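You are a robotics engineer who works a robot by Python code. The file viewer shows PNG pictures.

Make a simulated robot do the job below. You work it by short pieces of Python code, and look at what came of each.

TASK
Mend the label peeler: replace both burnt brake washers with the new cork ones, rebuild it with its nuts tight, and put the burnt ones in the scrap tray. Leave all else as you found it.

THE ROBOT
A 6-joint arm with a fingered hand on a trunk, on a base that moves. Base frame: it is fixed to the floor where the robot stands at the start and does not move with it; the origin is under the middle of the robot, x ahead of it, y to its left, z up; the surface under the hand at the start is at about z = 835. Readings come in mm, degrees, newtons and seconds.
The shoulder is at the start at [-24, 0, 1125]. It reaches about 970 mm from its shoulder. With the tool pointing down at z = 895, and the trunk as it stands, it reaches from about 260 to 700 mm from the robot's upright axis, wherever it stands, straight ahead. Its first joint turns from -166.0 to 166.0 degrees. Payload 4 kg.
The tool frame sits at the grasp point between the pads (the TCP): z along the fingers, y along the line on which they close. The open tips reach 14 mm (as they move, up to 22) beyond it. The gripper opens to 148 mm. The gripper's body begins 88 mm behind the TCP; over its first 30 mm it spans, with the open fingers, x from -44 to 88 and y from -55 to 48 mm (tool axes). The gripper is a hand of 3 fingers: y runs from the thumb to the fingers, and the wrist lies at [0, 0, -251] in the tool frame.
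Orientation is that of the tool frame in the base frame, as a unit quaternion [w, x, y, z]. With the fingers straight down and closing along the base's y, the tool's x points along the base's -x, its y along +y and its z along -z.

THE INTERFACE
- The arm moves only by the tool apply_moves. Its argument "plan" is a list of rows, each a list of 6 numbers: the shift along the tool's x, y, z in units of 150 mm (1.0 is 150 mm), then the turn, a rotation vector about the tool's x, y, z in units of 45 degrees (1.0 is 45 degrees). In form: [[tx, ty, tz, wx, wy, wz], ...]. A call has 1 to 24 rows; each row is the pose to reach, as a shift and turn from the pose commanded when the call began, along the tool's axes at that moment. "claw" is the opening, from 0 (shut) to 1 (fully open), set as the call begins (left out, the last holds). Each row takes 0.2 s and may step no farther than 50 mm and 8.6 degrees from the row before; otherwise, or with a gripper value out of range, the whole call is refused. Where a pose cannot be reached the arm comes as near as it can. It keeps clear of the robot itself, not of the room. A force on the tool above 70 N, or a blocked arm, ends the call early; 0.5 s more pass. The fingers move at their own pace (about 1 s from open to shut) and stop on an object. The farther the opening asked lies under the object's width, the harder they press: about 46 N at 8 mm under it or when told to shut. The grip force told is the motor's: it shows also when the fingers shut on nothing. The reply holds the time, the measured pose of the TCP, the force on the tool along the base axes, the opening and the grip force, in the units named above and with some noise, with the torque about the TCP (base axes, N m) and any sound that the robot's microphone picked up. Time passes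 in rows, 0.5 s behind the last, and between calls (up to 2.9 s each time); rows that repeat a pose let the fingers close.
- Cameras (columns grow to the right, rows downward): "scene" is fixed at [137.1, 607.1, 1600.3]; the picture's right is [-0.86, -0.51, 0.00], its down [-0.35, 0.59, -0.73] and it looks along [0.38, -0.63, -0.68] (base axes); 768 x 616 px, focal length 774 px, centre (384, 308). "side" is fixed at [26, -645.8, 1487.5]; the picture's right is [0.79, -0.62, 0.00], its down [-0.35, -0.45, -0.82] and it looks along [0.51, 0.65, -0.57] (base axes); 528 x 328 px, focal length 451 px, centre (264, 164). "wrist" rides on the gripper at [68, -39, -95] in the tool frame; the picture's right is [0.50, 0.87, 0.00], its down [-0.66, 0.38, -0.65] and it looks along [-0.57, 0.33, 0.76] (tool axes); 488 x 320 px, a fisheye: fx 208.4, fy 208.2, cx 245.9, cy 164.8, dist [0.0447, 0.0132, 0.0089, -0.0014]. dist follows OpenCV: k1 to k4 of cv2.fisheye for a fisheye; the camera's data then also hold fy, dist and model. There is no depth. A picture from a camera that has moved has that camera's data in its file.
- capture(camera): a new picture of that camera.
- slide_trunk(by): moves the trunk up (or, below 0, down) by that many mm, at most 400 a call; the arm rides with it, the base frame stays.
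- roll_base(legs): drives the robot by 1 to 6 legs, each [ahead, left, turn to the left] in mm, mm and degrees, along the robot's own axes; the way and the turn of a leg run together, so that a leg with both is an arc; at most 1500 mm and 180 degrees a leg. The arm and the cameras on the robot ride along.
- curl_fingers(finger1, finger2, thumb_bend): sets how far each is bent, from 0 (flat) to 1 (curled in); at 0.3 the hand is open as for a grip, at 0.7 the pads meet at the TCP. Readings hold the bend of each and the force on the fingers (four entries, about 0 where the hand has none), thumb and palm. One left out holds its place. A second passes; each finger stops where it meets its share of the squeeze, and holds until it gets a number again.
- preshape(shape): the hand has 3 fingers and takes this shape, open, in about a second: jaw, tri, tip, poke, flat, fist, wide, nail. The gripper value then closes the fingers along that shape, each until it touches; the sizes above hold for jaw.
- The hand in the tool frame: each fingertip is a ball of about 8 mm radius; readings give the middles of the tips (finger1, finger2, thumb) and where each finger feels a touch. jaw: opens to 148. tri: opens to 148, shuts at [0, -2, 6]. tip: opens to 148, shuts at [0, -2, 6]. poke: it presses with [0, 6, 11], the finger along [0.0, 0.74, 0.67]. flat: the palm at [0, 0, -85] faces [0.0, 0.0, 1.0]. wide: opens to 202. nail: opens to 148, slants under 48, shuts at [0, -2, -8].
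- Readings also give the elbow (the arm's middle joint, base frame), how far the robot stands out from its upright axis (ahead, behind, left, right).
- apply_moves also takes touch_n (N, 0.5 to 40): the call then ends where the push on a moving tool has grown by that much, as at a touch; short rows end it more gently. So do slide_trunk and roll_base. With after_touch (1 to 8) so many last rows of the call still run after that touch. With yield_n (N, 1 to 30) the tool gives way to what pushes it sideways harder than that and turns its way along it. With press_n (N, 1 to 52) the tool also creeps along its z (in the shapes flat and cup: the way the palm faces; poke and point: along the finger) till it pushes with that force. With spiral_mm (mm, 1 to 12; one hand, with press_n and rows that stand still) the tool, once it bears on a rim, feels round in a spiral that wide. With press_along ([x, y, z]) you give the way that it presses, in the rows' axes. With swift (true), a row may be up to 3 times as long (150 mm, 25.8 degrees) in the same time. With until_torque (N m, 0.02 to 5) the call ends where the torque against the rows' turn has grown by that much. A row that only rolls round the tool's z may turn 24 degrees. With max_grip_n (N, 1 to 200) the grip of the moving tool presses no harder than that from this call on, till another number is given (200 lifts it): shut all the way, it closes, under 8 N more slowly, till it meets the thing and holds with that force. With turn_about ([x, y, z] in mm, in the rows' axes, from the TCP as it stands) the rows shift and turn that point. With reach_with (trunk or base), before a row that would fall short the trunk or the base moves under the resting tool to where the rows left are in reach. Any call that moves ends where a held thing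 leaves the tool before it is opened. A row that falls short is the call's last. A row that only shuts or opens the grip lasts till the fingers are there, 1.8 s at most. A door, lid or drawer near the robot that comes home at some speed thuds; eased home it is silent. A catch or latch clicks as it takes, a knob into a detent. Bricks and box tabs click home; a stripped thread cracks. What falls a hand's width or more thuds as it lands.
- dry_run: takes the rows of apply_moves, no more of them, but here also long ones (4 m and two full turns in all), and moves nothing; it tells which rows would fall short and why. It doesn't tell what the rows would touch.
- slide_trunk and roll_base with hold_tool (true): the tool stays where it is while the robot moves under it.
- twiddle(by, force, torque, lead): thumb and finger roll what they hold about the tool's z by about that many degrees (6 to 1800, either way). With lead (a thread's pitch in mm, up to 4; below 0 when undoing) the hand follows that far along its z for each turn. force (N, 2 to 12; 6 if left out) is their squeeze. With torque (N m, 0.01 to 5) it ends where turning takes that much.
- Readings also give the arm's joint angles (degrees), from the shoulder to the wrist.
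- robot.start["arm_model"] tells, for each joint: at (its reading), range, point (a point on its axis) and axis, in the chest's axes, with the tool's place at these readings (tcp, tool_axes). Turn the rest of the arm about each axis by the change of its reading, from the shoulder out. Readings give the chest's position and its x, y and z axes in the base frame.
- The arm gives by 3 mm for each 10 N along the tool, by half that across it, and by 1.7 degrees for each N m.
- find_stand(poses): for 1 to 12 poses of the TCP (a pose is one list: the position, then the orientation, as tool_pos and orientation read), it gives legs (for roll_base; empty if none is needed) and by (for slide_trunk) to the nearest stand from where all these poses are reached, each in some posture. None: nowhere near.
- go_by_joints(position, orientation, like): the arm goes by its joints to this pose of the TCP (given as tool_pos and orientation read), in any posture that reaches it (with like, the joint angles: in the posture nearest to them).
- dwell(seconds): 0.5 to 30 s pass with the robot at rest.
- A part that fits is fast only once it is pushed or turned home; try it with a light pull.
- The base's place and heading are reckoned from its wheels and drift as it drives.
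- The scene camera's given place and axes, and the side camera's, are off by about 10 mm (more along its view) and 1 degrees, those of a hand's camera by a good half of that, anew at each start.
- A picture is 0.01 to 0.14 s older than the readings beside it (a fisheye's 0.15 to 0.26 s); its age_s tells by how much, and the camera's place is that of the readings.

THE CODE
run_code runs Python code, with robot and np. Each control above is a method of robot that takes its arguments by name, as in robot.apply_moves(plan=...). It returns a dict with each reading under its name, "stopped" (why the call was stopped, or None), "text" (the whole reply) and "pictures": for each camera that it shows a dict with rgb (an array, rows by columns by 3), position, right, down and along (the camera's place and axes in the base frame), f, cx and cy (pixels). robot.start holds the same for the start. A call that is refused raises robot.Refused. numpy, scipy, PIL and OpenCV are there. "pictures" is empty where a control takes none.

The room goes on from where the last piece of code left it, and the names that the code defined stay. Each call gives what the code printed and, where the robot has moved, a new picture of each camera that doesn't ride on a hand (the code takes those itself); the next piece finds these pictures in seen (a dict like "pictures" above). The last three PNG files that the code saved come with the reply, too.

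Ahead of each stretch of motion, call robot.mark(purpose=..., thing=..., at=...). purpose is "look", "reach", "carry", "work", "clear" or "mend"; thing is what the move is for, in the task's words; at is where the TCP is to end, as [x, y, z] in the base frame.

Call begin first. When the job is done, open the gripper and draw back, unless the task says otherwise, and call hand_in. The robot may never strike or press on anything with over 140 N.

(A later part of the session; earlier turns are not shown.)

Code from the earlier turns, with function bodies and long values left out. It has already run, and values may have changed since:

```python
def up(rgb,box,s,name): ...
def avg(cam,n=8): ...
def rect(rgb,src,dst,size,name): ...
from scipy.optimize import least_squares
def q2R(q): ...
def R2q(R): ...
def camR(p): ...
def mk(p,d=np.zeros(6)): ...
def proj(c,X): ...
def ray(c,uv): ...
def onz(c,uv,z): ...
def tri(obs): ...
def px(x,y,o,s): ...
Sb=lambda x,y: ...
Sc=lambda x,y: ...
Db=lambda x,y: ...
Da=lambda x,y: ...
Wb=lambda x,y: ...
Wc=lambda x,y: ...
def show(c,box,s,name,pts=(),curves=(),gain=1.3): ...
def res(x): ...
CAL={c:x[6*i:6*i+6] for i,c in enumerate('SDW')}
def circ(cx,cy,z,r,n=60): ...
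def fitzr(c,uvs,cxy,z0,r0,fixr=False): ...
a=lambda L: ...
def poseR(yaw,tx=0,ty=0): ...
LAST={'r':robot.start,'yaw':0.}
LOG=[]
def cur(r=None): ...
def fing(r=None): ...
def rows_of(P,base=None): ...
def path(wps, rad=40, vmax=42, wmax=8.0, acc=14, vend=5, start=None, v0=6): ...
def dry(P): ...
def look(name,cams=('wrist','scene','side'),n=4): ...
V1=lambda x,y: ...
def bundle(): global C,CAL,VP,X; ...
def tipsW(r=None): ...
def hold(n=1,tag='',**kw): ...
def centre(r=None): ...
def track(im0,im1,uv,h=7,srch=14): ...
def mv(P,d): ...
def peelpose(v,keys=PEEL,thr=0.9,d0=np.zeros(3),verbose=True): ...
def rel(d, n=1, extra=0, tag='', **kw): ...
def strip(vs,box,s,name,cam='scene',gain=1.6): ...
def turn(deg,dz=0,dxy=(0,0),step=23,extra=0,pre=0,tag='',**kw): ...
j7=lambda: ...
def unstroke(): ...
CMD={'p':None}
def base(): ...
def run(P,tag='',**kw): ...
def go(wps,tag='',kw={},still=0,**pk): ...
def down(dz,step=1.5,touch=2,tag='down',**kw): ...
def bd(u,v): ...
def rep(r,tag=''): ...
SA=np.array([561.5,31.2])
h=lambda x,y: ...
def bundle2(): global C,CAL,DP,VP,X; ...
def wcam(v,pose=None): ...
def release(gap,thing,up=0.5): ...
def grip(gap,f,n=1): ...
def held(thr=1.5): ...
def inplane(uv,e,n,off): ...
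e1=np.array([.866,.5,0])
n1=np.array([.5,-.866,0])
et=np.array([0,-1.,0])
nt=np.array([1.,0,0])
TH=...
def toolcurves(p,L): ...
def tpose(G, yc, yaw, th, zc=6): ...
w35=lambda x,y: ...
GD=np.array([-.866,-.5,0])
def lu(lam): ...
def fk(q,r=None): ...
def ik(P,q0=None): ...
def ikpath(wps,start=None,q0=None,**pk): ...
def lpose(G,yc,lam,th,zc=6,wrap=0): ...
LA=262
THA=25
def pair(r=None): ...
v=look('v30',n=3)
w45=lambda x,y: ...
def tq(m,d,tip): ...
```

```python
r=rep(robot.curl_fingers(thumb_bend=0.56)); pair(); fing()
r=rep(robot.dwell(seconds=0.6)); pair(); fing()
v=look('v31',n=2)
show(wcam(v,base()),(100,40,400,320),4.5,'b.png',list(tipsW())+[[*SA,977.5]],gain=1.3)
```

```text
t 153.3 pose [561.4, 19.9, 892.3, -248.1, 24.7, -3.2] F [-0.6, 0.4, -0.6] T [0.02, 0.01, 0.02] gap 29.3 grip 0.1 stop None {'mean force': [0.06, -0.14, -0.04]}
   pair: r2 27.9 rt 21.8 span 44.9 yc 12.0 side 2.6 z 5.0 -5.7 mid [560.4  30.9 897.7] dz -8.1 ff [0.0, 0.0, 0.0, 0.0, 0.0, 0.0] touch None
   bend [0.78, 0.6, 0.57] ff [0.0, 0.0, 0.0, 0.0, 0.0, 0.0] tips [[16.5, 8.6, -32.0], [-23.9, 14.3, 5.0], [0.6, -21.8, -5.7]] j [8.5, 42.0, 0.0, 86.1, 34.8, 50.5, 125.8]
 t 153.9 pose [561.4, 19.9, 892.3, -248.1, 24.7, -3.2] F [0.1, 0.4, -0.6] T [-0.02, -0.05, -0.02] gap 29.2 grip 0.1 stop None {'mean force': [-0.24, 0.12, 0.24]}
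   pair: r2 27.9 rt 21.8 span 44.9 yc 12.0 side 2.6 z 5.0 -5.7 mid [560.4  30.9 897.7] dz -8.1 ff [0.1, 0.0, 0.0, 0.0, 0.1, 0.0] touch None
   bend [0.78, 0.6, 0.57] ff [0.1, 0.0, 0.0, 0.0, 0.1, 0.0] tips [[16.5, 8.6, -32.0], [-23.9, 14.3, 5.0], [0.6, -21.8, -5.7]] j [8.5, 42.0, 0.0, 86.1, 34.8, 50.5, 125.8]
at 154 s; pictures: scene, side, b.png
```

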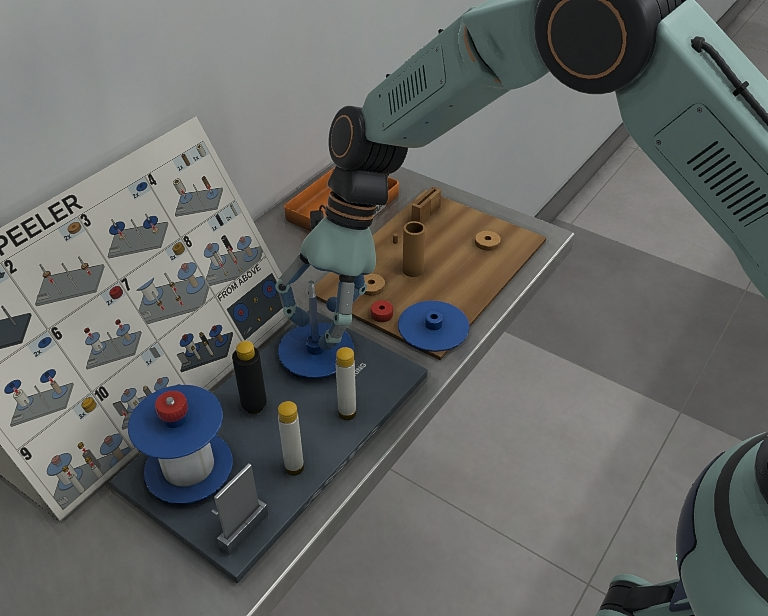

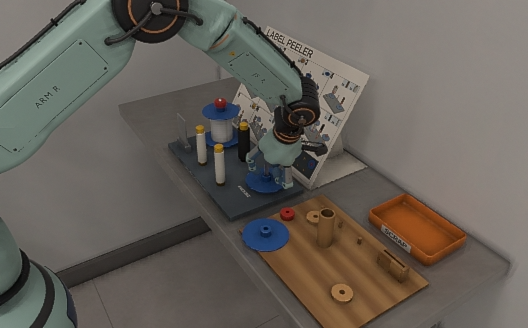

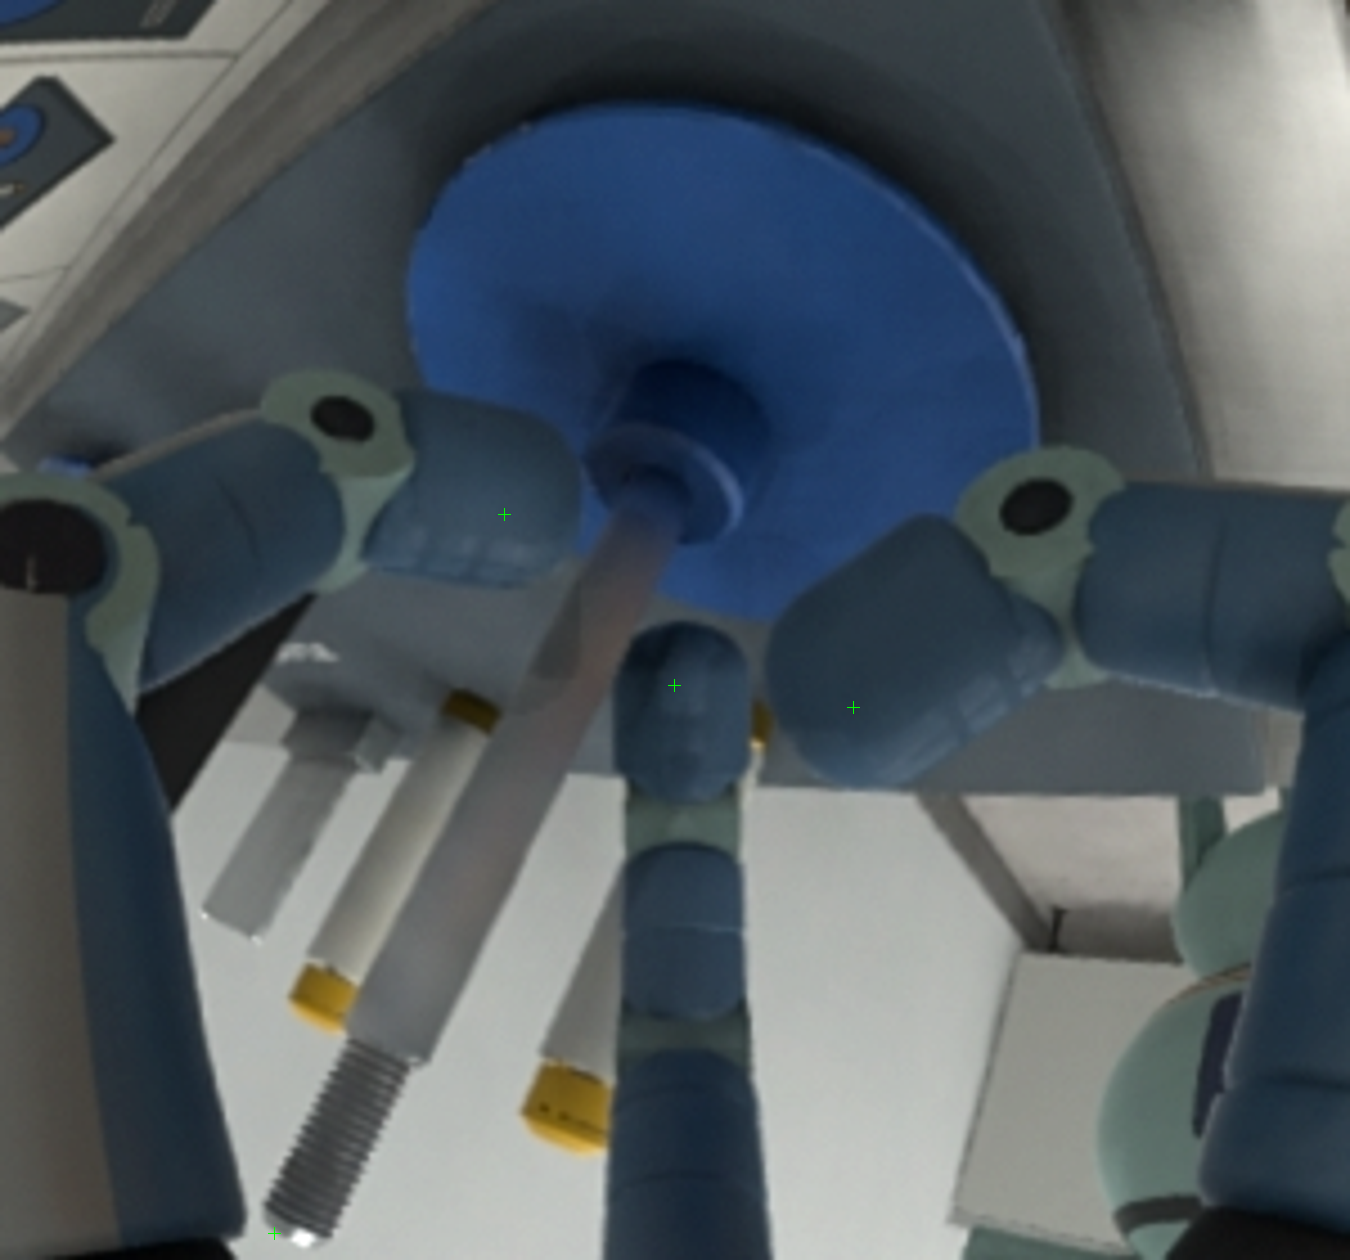

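```python
def gpose(G,tt,t2,xpass,yaw):
    # pinch of thumb tip tt and finger2 tip t2 level, its middle at G, the spindle passing the palm at tool x=-xpass
    tt=np.array(tt,float); t2=np.array(t2,float); m=(tt+t2)/2; a=t2-tt
    sz=-1.; sx=-(xpass+m[0])/(85+m[2]); sy=-(a[0]*sx+a[2]*sz)/a[1]; s=np.array([sx,sy,sz]); s/=np.linalg.norm(s)
    w=poseR(yaw)@s; ax=np.cross(w,[0,0,1]); tv=np.degrees(ax/np.linalg.norm(ax)*np.arccos(w[2]))
    return np.r_[np.array(G,float)-poseR(yaw,*tv[:2])@m,yaw,tv[0],tv[1]]
f2=lambda r,z=5.5:[-.866*r,.5*r,z]
th=lambda r,z=-5.5:[0,-r,z]
hubA=lambda z,xy=None:gpose([*(SA if xy is None else xy),z],th(19),f2(21.4),54.5,-260)
print(hubA(873).round(1))
Q=ikpath([hubA(893),hubA(872),hubA(1015)],rad=1); print(Q.min(0).round(0),Q.max(0).round(0))
r=go([hubA(892),hubA(882)],rad=[5],vmax=20,wmax=6,acc=8,vend=4); pair()
v=look('v32',n=2)
show(wcam(v,base()),(100,40,400,320),4.5,'b.png',list(tipsW())+[[*SA,977.5]],[circ(*SA,877,12,24),circ(*SA,863,50,48)],gain=1.3)
show(mk(v['scene'],CAL['S']),(270,220,410,385),7,'a.png',list(tipsW()),gain=1.4)
```

```text
[ 558.8   22.4  868.8 -260.    27.2    6.8]
[  9.  39.   0.  71.  28.  52. 128.   0.] [  9.  49.   0.  85.  34.  76. 151.   0.]
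 n=5 t 155.3 pose [561.9, 21.1, 879.9, -259.9, 27.2, 6.8] F [-0.5, -1.0, -0.2] T [-0.04, -0.01, -0.02] gap 29.2 grip 0.1 stop None 
   pair: r2 27.9 rt 21.8 span 44.9 yc 12.0 side 2.6 z 5.0 -5.7 mid [563.9  31.8 885.5] dz 3.2 ff [0.1, 0.1, 0.1, 0.1, 0.0, 0.0] touch None
at 155 s; pictures: scene, side, b.png, a.png
```

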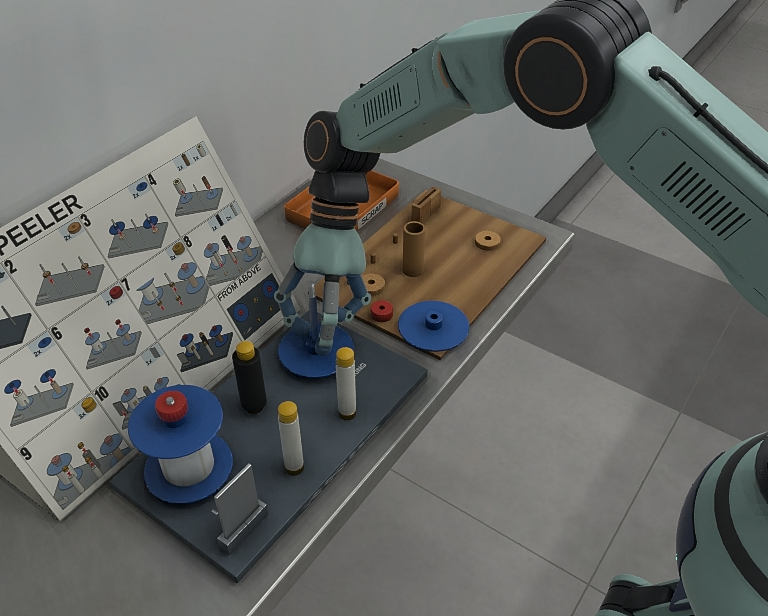

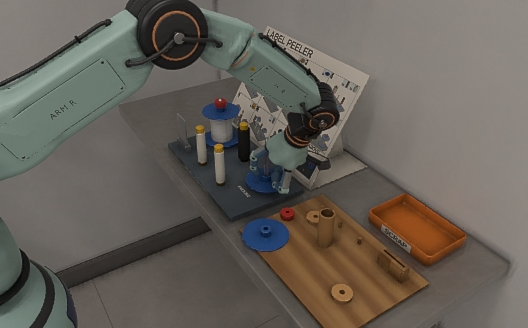

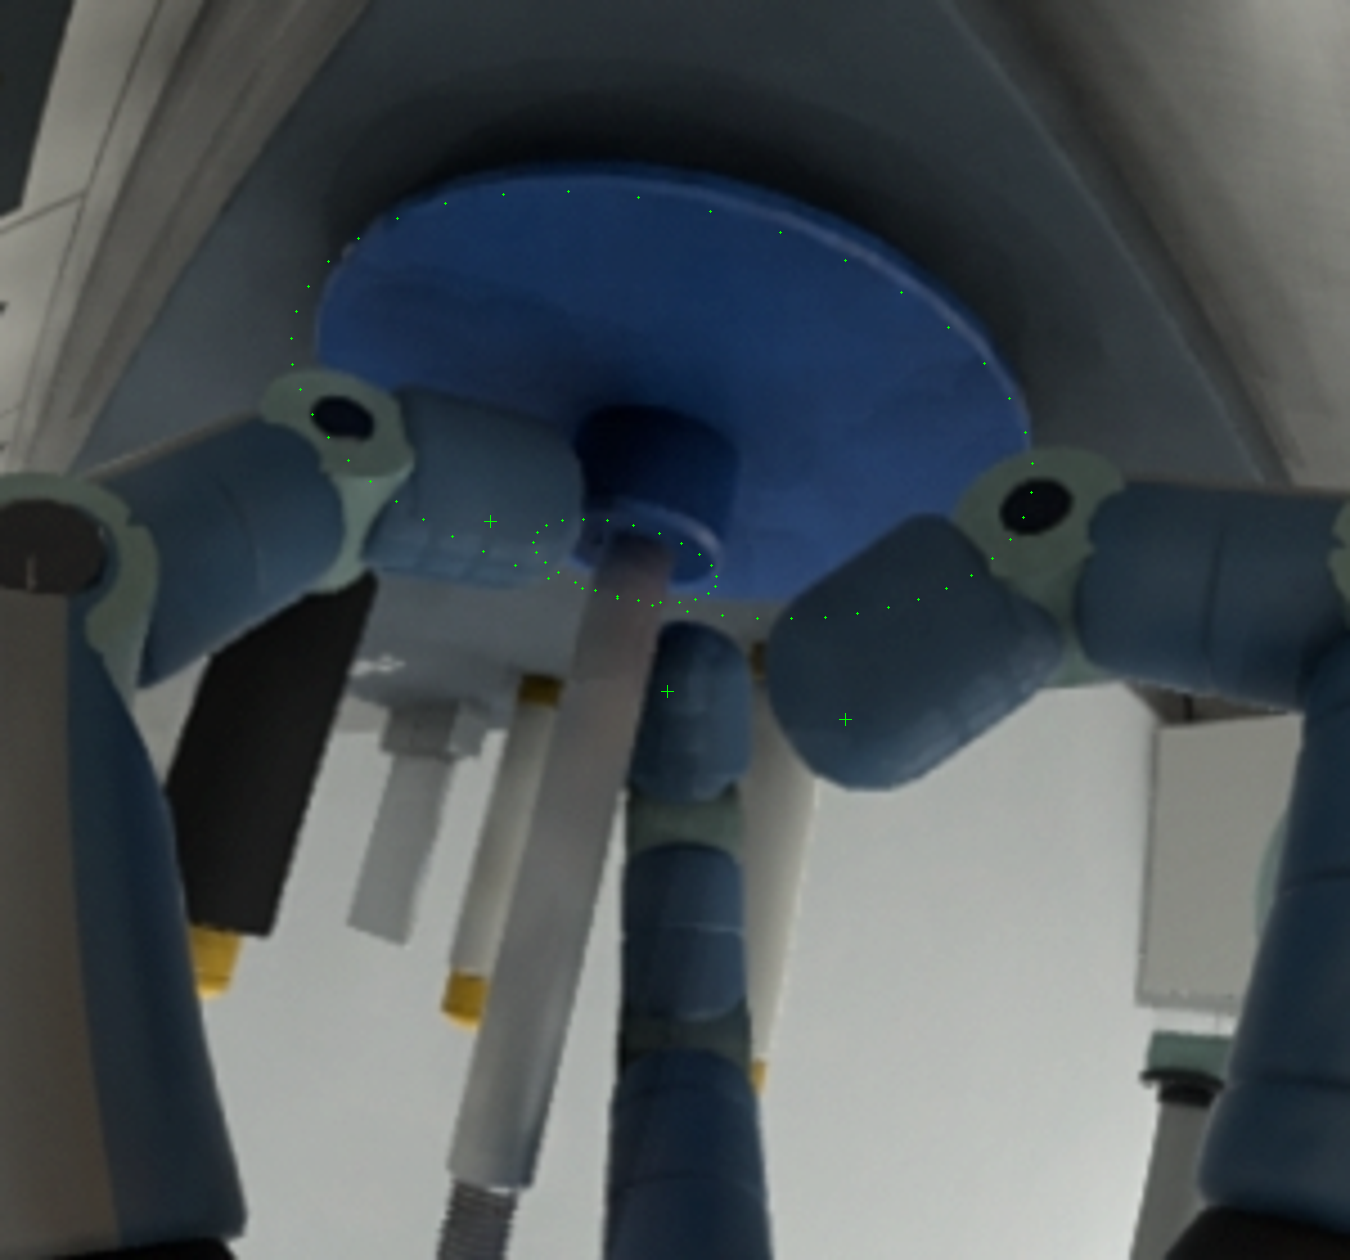

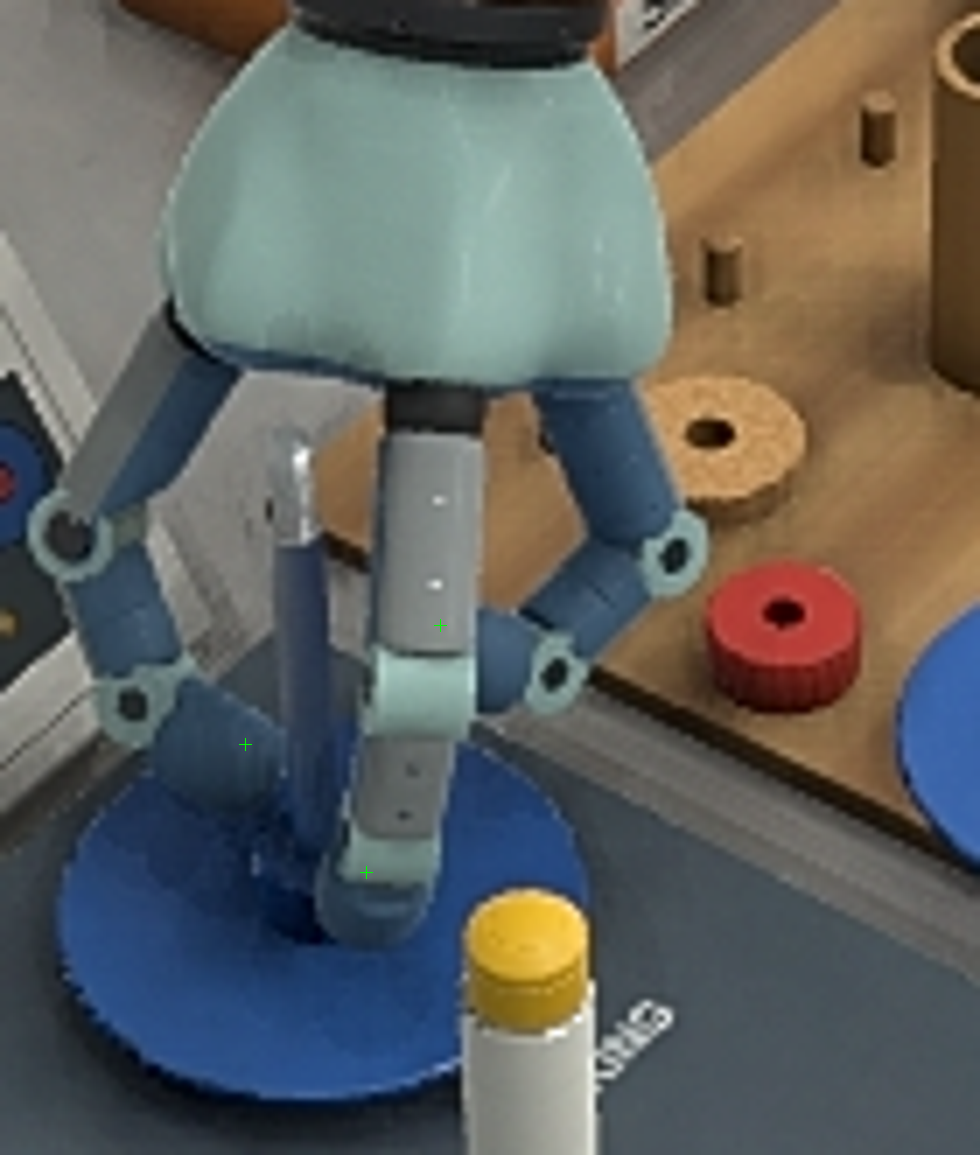

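```python
def locate(v,pose,circles=(),points=(),z_sd=3,xy0=None):
    # world shift d of the model that fits the picks, seen from the given hand pose
    c=wcam(v,pose)
    def f(d):
        r=[]
        for (cx,cy,z,R),uvs in circles:
            U=proj(c,circ(cx+d[0],cy+d[1],z+d[2],R,1440))
            r+=[np.linalg.norm(U-u,axis=1).min() for u in uvs]
        for P,uv in points: r+=list(proj(c,np.array(P)+d)[0]-uv)
        return np.r_[r,d[2]/z_sd*0.5]
    s=least_squares(f,np.zeros(3),diff_step=None,x_scale=1.0,method='lm'); return s.x.round(1),np.abs(s.fun).max().round(1)
print(locate(v,base(),[((*SA,863,50),[w45(*p) for p in ((318,330),(350,255),(450,192),(600,177),(750,205),(900,270),(1000,367),(750,597))]),((*SA,877,12),[w45(660,510),w45(724,560)])],[([*SA,954.5],w45(489,1180))]))
print(cur()-base())
```

```text
(array([-1.3, -0.4, -2.5]), np.float64(2.3))
[ 3.1347172  -1.27508086  2.11035467  0.11670526 -0.07202447 -0.00903306]
at 155 s; pictures: none, as the robot has not moved
```

```python
CMD['p'][:3]+=[1.8,0,2.3]
r=run([hubA(z) for z in (881,878.5,877,875.5,874,872.5,871,869.5)],'down',touch_n=2); pair()
v=look('v33',n=2)
show(wcam(v),(160,80,340,240),7,'b.png',list(tipsW()),[circ(*SA,877,12,24),circ(*SA,863,12,24)],gain=1.6)
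show(mk(v['scene'],CAL['S']),(280,300,360,380),12,'a.png',list(tipsW()),gain=1.6)
```

```text
down t 157.4 pose [559.6, 20.9, 867.6, -259.9, 27.2, 6.8] F [0.1, 1.2, 0.0] T [0.0, -0.04, 0.0] gap 28.4 grip 0.0 stop stopped in row 8: the force on the tool changed by as much as was asked; the commanded pose now lies on the row's line, as far along as the tool got {'stopped in row 8': "the force on the tool changed by as much as was asked; the commanded pose now lies on the row's line, as far along as the tool got"}
   pair: r2 27.9 rt 23.4 span 46.4 yc 12.8 side 2.2 z 5.0 -8.7 mid [562.5  31.5 874.8] dz 0.1 ff [0.1, 0.0, 0.1, 0.0, 0.0, 0.0] touch None
at 157 s; pictures: scene, side, b.png, a.png
```

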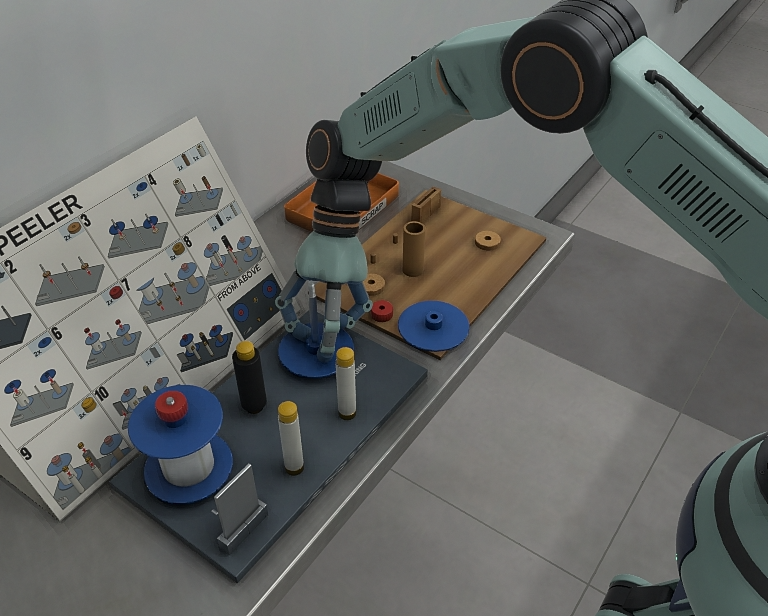

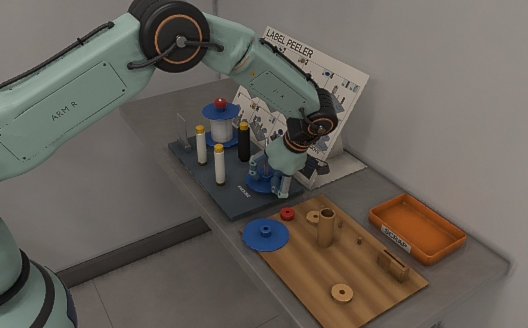

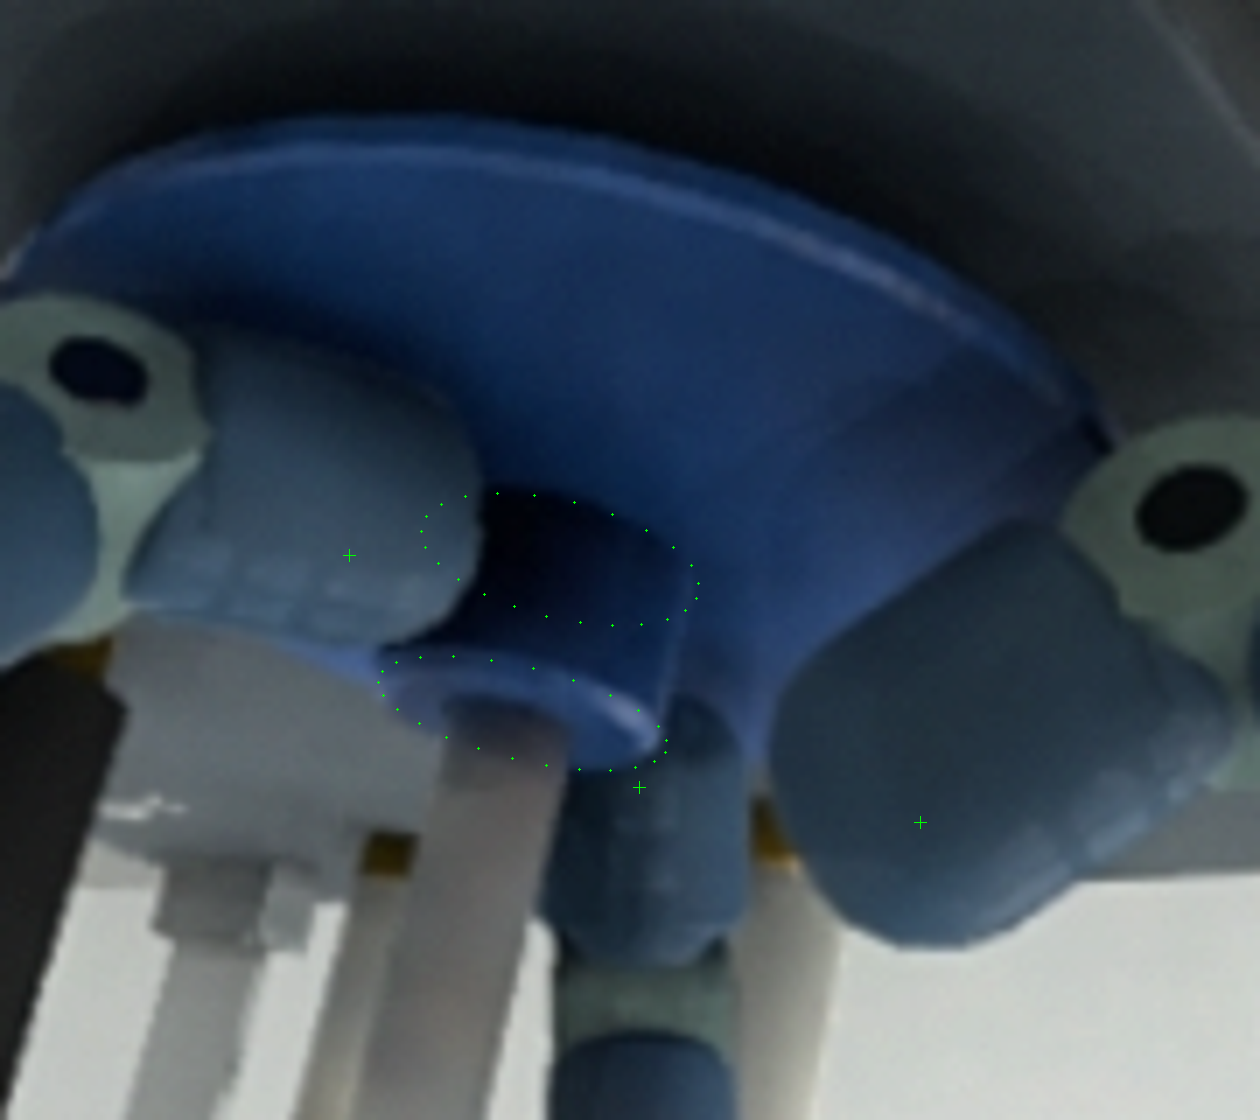

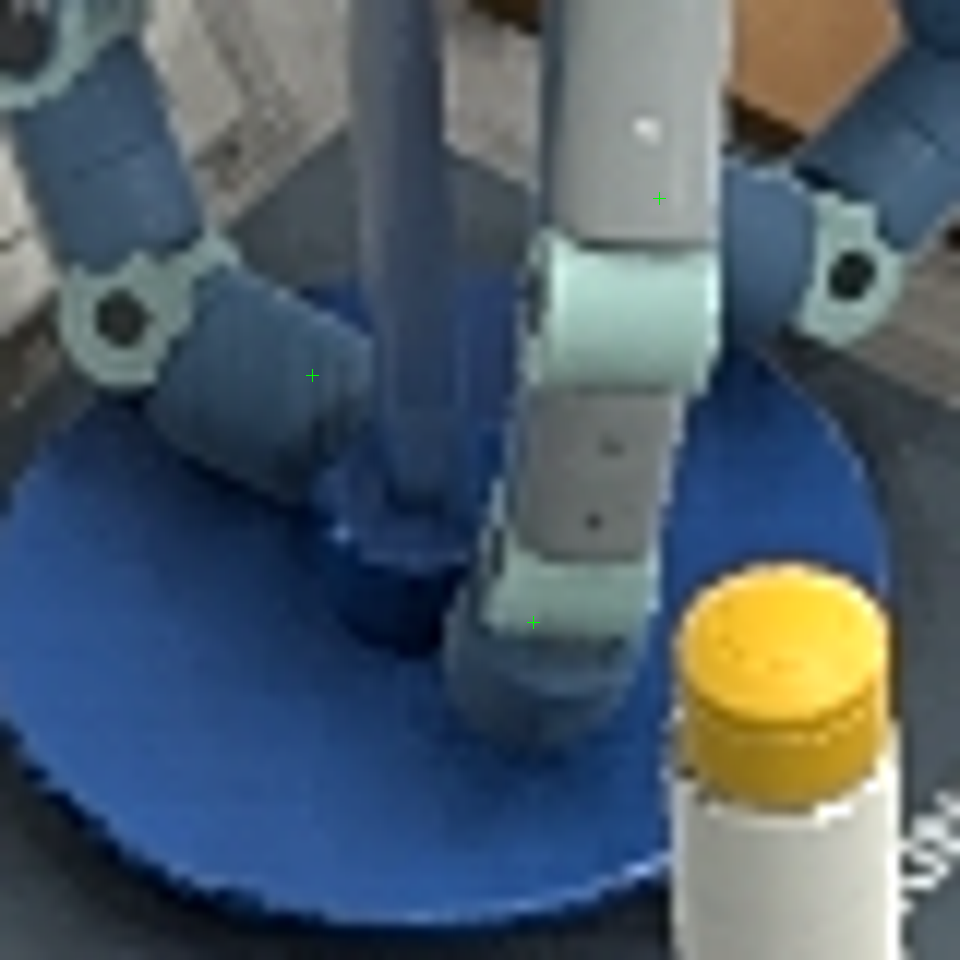

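```python
r=rep(robot.curl_fingers(finger2=0.665,thumb_bend=0.615)); pair(); fing()
v=look('v34',n=2)
show(wcam(v),(160,80,340,240),7,'b.png',list(tipsW()),[circ(*SA,877,12,24),circ(*SA,863,12,24)],gain=1.6)
show(mk(v['scene'],CAL['S']),(280,300,360,380),12,'a.png',list(tipsW()),gain=1.6)
```

```text
t 158.4 pose [561.9, 18.8, 868.9, -260.1, 27.4, 6.8] F [7.8, -2.6, 3.2] T [0.07, 0.09, -0.08] gap 24.4 grip 7.6 stop None {'mean force': [4.41, -0.57, 1.61]}
   pair: r2 25.7 rt 15.4 span 38.4 yc 10.2 side 4.4 z 8.5 -4.9 mid [561.3  29.5 872.5] dz -0.4 ff [0.1, 5.1, 0.0, 0.0, 10.3, 0.0] touch [None, [-18.6, 15.5, 16.1], [-5.0, -10.9, 3.3]]
   bend [0.78, 0.6, 0.61] ff [0.1, 5.1, 0.0, 0.0, 10.3, 0.0] tips [[16.5, 8.6, -32.0], [-22.2, 12.9, 8.5], [0.1, -15.4, -4.9]] j [8.8, 50.5, 0.0, 73.6, 30.5, 63.6, 143.7]
at 158 s; pictures: scene, side, b.png, a.png
```

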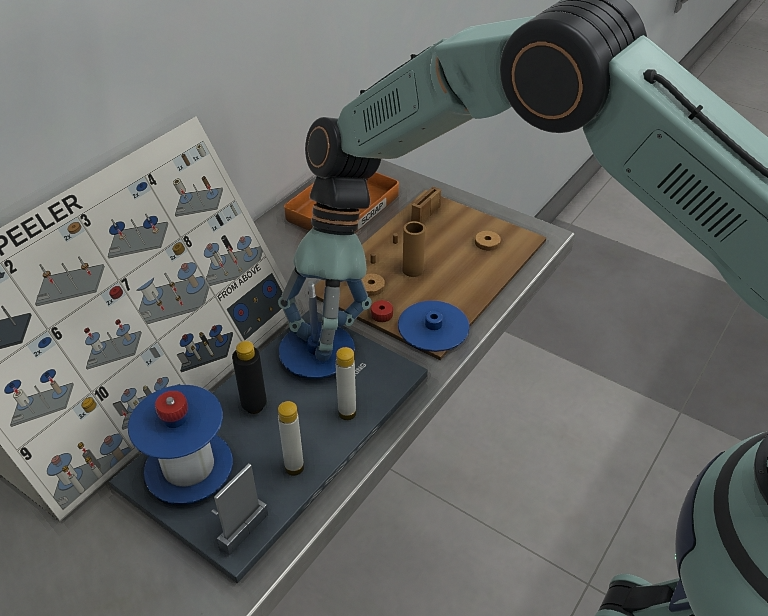

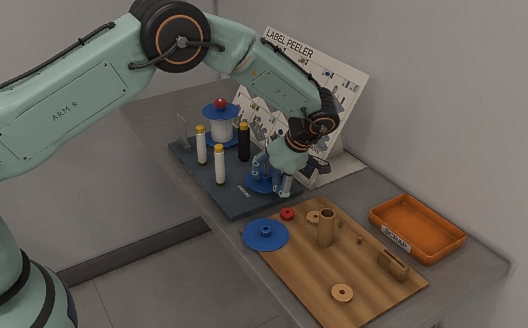

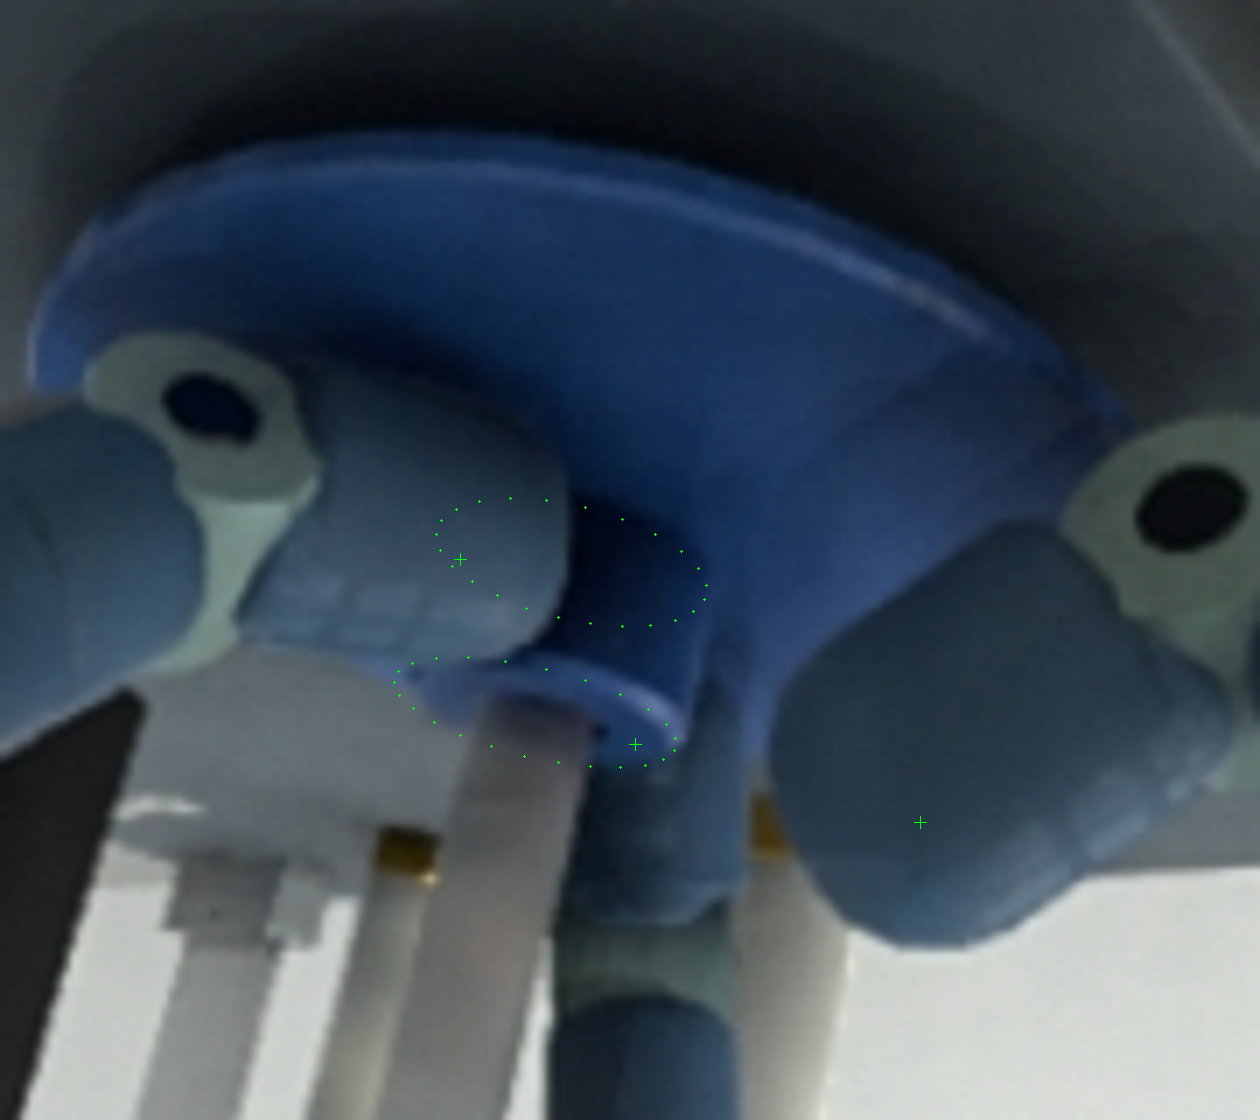

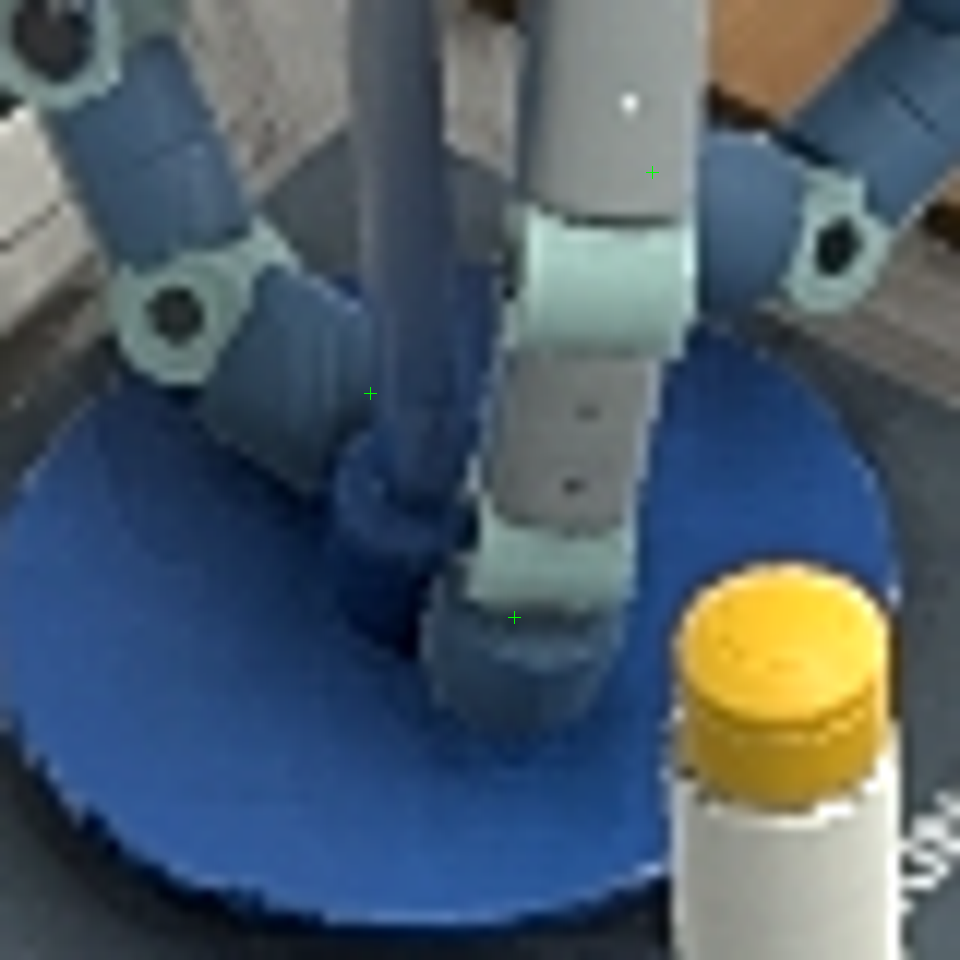

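```python
def touches(r=None):
    r=r or LAST['r']; R=q2R(r['orientation'])
    for n,t,p in zip(('f1','f2','th'),r.get('touch') or [None]*3,r['fingertips']):
        if t is not None: print('   ',n,'touch world',(np.array(r['tool_pos'])+R@t).round(1),'rel tip',(R@(np.array(t)-p)).round(1))
touches()
r=rel([1.5,-0.5,2.0],n=2,extra=3); pair(); touches()
v=look('v35',n=2)
show(wcam(v),(160,80,340,240),7,'b.png',list(tipsW()),[circ(*SA,877,12,24),circ(*SA,863,12,24)],gain=1.6)
```

```text
f2 touch world [542.2  39.6 864. ] rel tip [-2.9 -0.1 -8.3]
    th touch world [571.5  26.6 868. ] rel tip [-6.1  7.4 -4.7]
 t 159.5 pose [562.4, 19.1, 869.7, -260.1, 27.4, 6.8] F [7.3, -2.9, -0.2] T [0.0, 0.04, -0.08] gap 24.2 grip 7.0 stop None {'mean force': [7.16, -2.13, 0.24]}
   pair: r2 25.7 rt 13.8 span 37.0 yc 10.1 side 5.3 z 8.5 -5.5 mid [561.   29.8 873.8] dz -1.3 ff [0.0, 3.8, 0.0, 0.0, 9.8, 0.0] touch [None, [-18.7, 12.9, 13.0], [-5.0, -9.2, 3.1]]
    f2 touch world [545.6  39.  867.5] rel tip [-0.  -1.  -5.6]
    th touch world [570.4  26.5 869. ] rel tip [-6.1  6.9 -5.4]
at 160 s; pictures: scene, side, b.png
```

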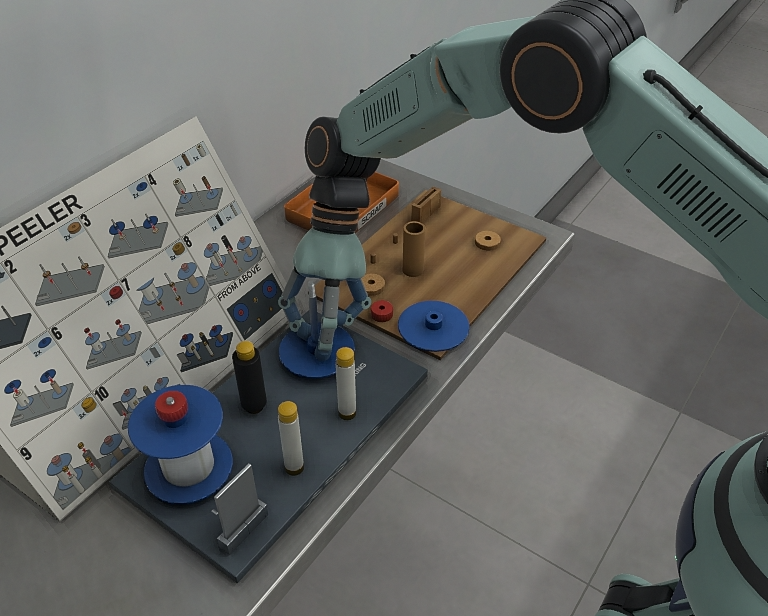

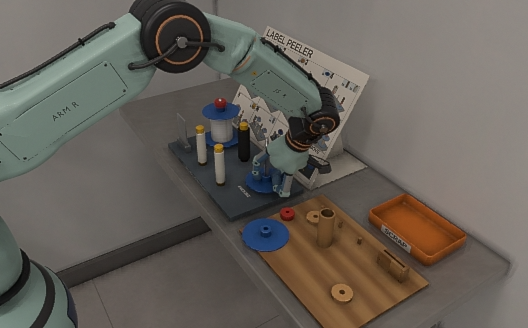

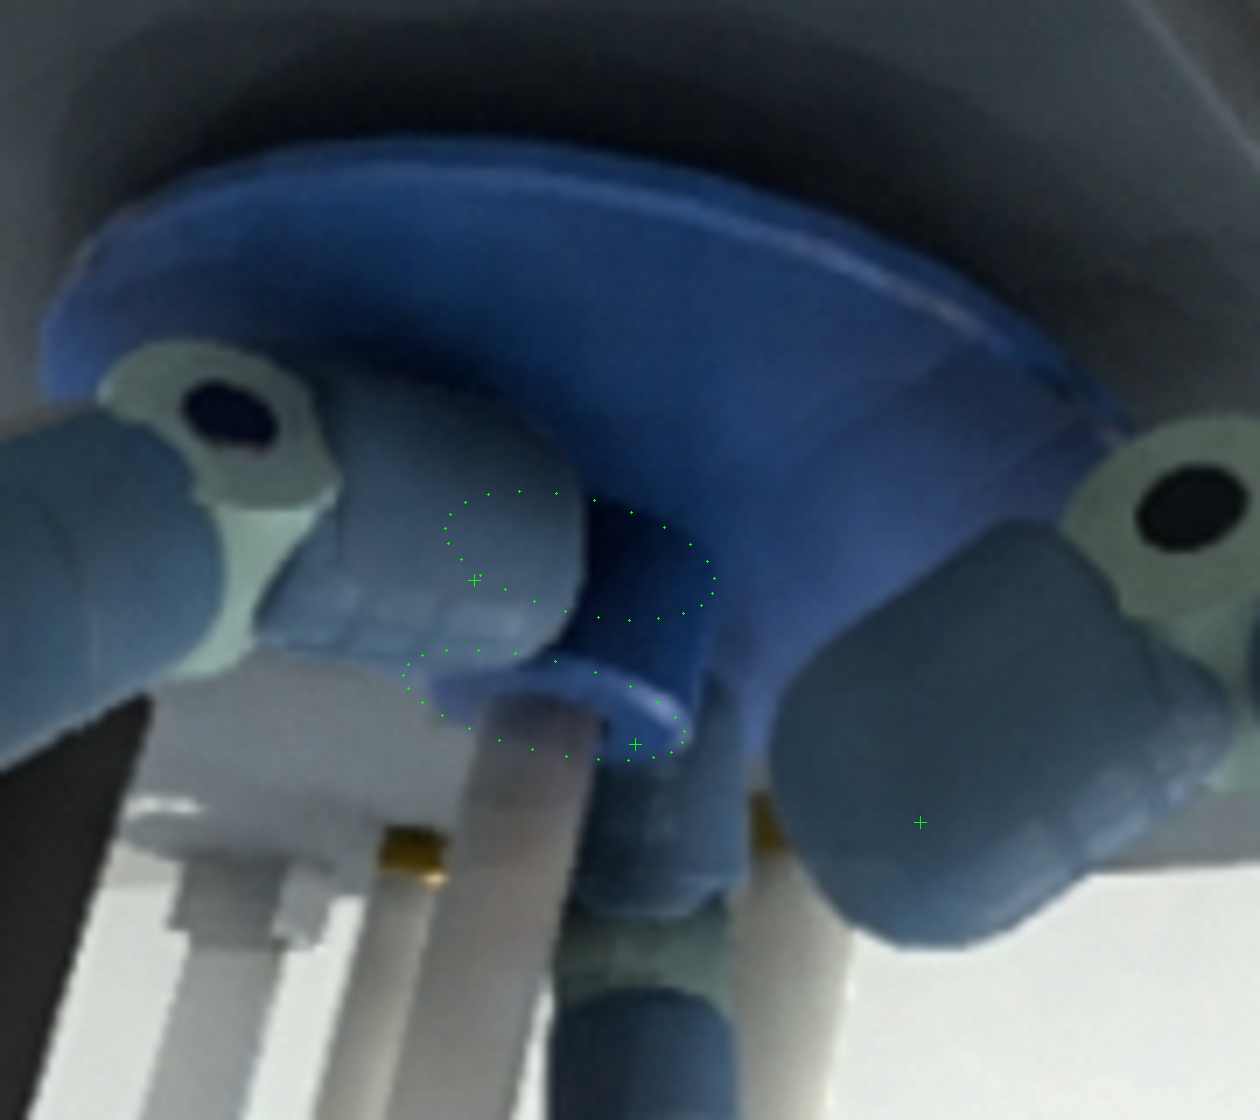

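```python
fing()
r=rep(robot.curl_fingers(finger2=0.665,thumb_bend=0.595)); pair(); touches(); fing()
```

```text
bend [0.78, 0.6, 0.62] ff [0.0, 3.8, 0.0, 0.0, 9.8, 0.0] tips [[16.5, 8.6, -32.0], [-22.2, 12.9, 8.5], [-0.7, -13.8, -5.5]] j [8.8, 50.5, 0.0, 73.4, 30.3, 63.7, 143.9]
 t 160.8 pose [559.6, 21.2, 869.9, -260.0, 27.4, 6.9] F [1.0, 0.9, 2.0] T [0.09, 0.03, 0.02] gap 27.2 grip 4.0 stop None {'mean force': [1.35, 0.17, 2.01]}
   pair: r2 20.7 rt 19.2 span 36.7 yc 9.9 side 0.9 z 7.5 -4.6 mid [562.2  30.4 872.7] dz -1.5 ff [0.1, 4.9, 0.0, 0.0, 2.8, 0.0] touch [None, [-15.3, 10.1, 12.6], [-5.1, -15.5, 3.7]]
    f2 touch world [546.   38.4 866.4] rel tip [ 0.5  0.5 -5.6]
    th touch world [573.7  30.2 868.5] rel tip [-5.3  7.2 -5. ]
   bend [0.78, 0.63, 0.59] ff [0.1, 4.9, 0.0, 0.0, 2.8, 0.0] tips [[16.5, 8.6, -32.0], [-17.6, 10.9, 7.5], [-0.4, -19.2, -4.6]] j [8.7, 50.3, 0.0, 73.8, 30.4, 63.7, 143.7]
at 161 s; pictures: scene, side
```

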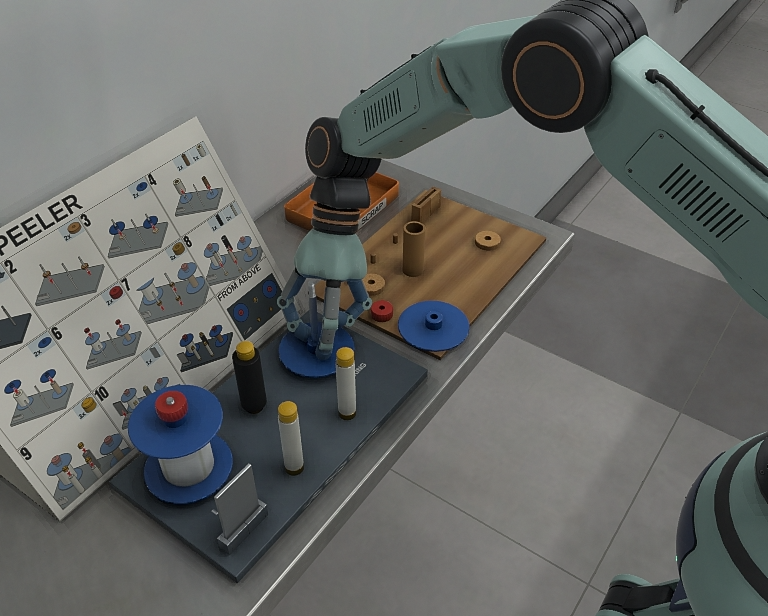

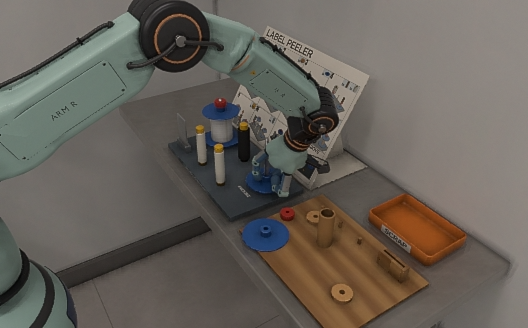

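```python
r=rep(robot.curl_fingers(thumb_bend=0.603)); pair()
robot.mark(purpose='carry',thing='lower flange of the backing reel',at=[*bd(35,150),855])
CMD['p']=cur(); b=base()
r=run([b+[0,0,d,0,0,0] for d in (1.5,4,8,13,19,26,33,40)],'lift',touch_n=8); pair(); touches()
v=look('v36',n=2)
show(wcam(v),(100,40,400,320),4.5,'b.png',list(tipsW()),gain=1.4)
show(mk(v['scene'],CAL['S']),(260,220,410,385),7,'a.png',list(tipsW()),gain=1.4)
```

```text
t 161.7 pose [561.7, 20.8, 870.3, -260.0, 27.3, 6.8] F [4.1, 0.4, 3.1] T [0.04, 0.01, -0.05] gap 25.1 grip 6.6 stop None {'mean force': [2.92, 1.08, 2.53]}
   pair: r2 22.6 rt 15.4 span 35.8 yc 9.2 side 3.3 z 8.3 -4.8 mid [561.8  30.3 873.2] dz -1.7 ff [0.0, 5.7, 0.0, 0.0, 7.6, 0.0] touch [None, [-15.8, 9.3, 10.8], [-5.7, -11.3, 3.3]]
lift t 163.9 pose [560.4, 22.5, 908.4, -260.0, 27.1, 6.7] F [-0.3, -0.5, 0.3] T [-0.02, 0.0, 0.03] gap 25.8 grip 4.1 stop None 
   pair: r2 19.7 rt 18.3 span 36.7 yc 8.1 side 1.4 z 6.5 -6.4 mid [562.1  29.8 911.9] dz -3.4 ff [0.1, 4.2, 0.0, 0.0, 4.1, 0.0] touch [None, [-13.5, 6.4, 6.7], [-3.9, -12.9, 1.9]]
    f2 touch world [551.4  36.2 909. ] rel tip [ 6.3 -0.3 -1.2]
    th touch world [572.3  29.1 908.1] rel tip [-6.8  6.  -5.4]
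at 164 s; pictures: scene, side, b.png, a.png
```

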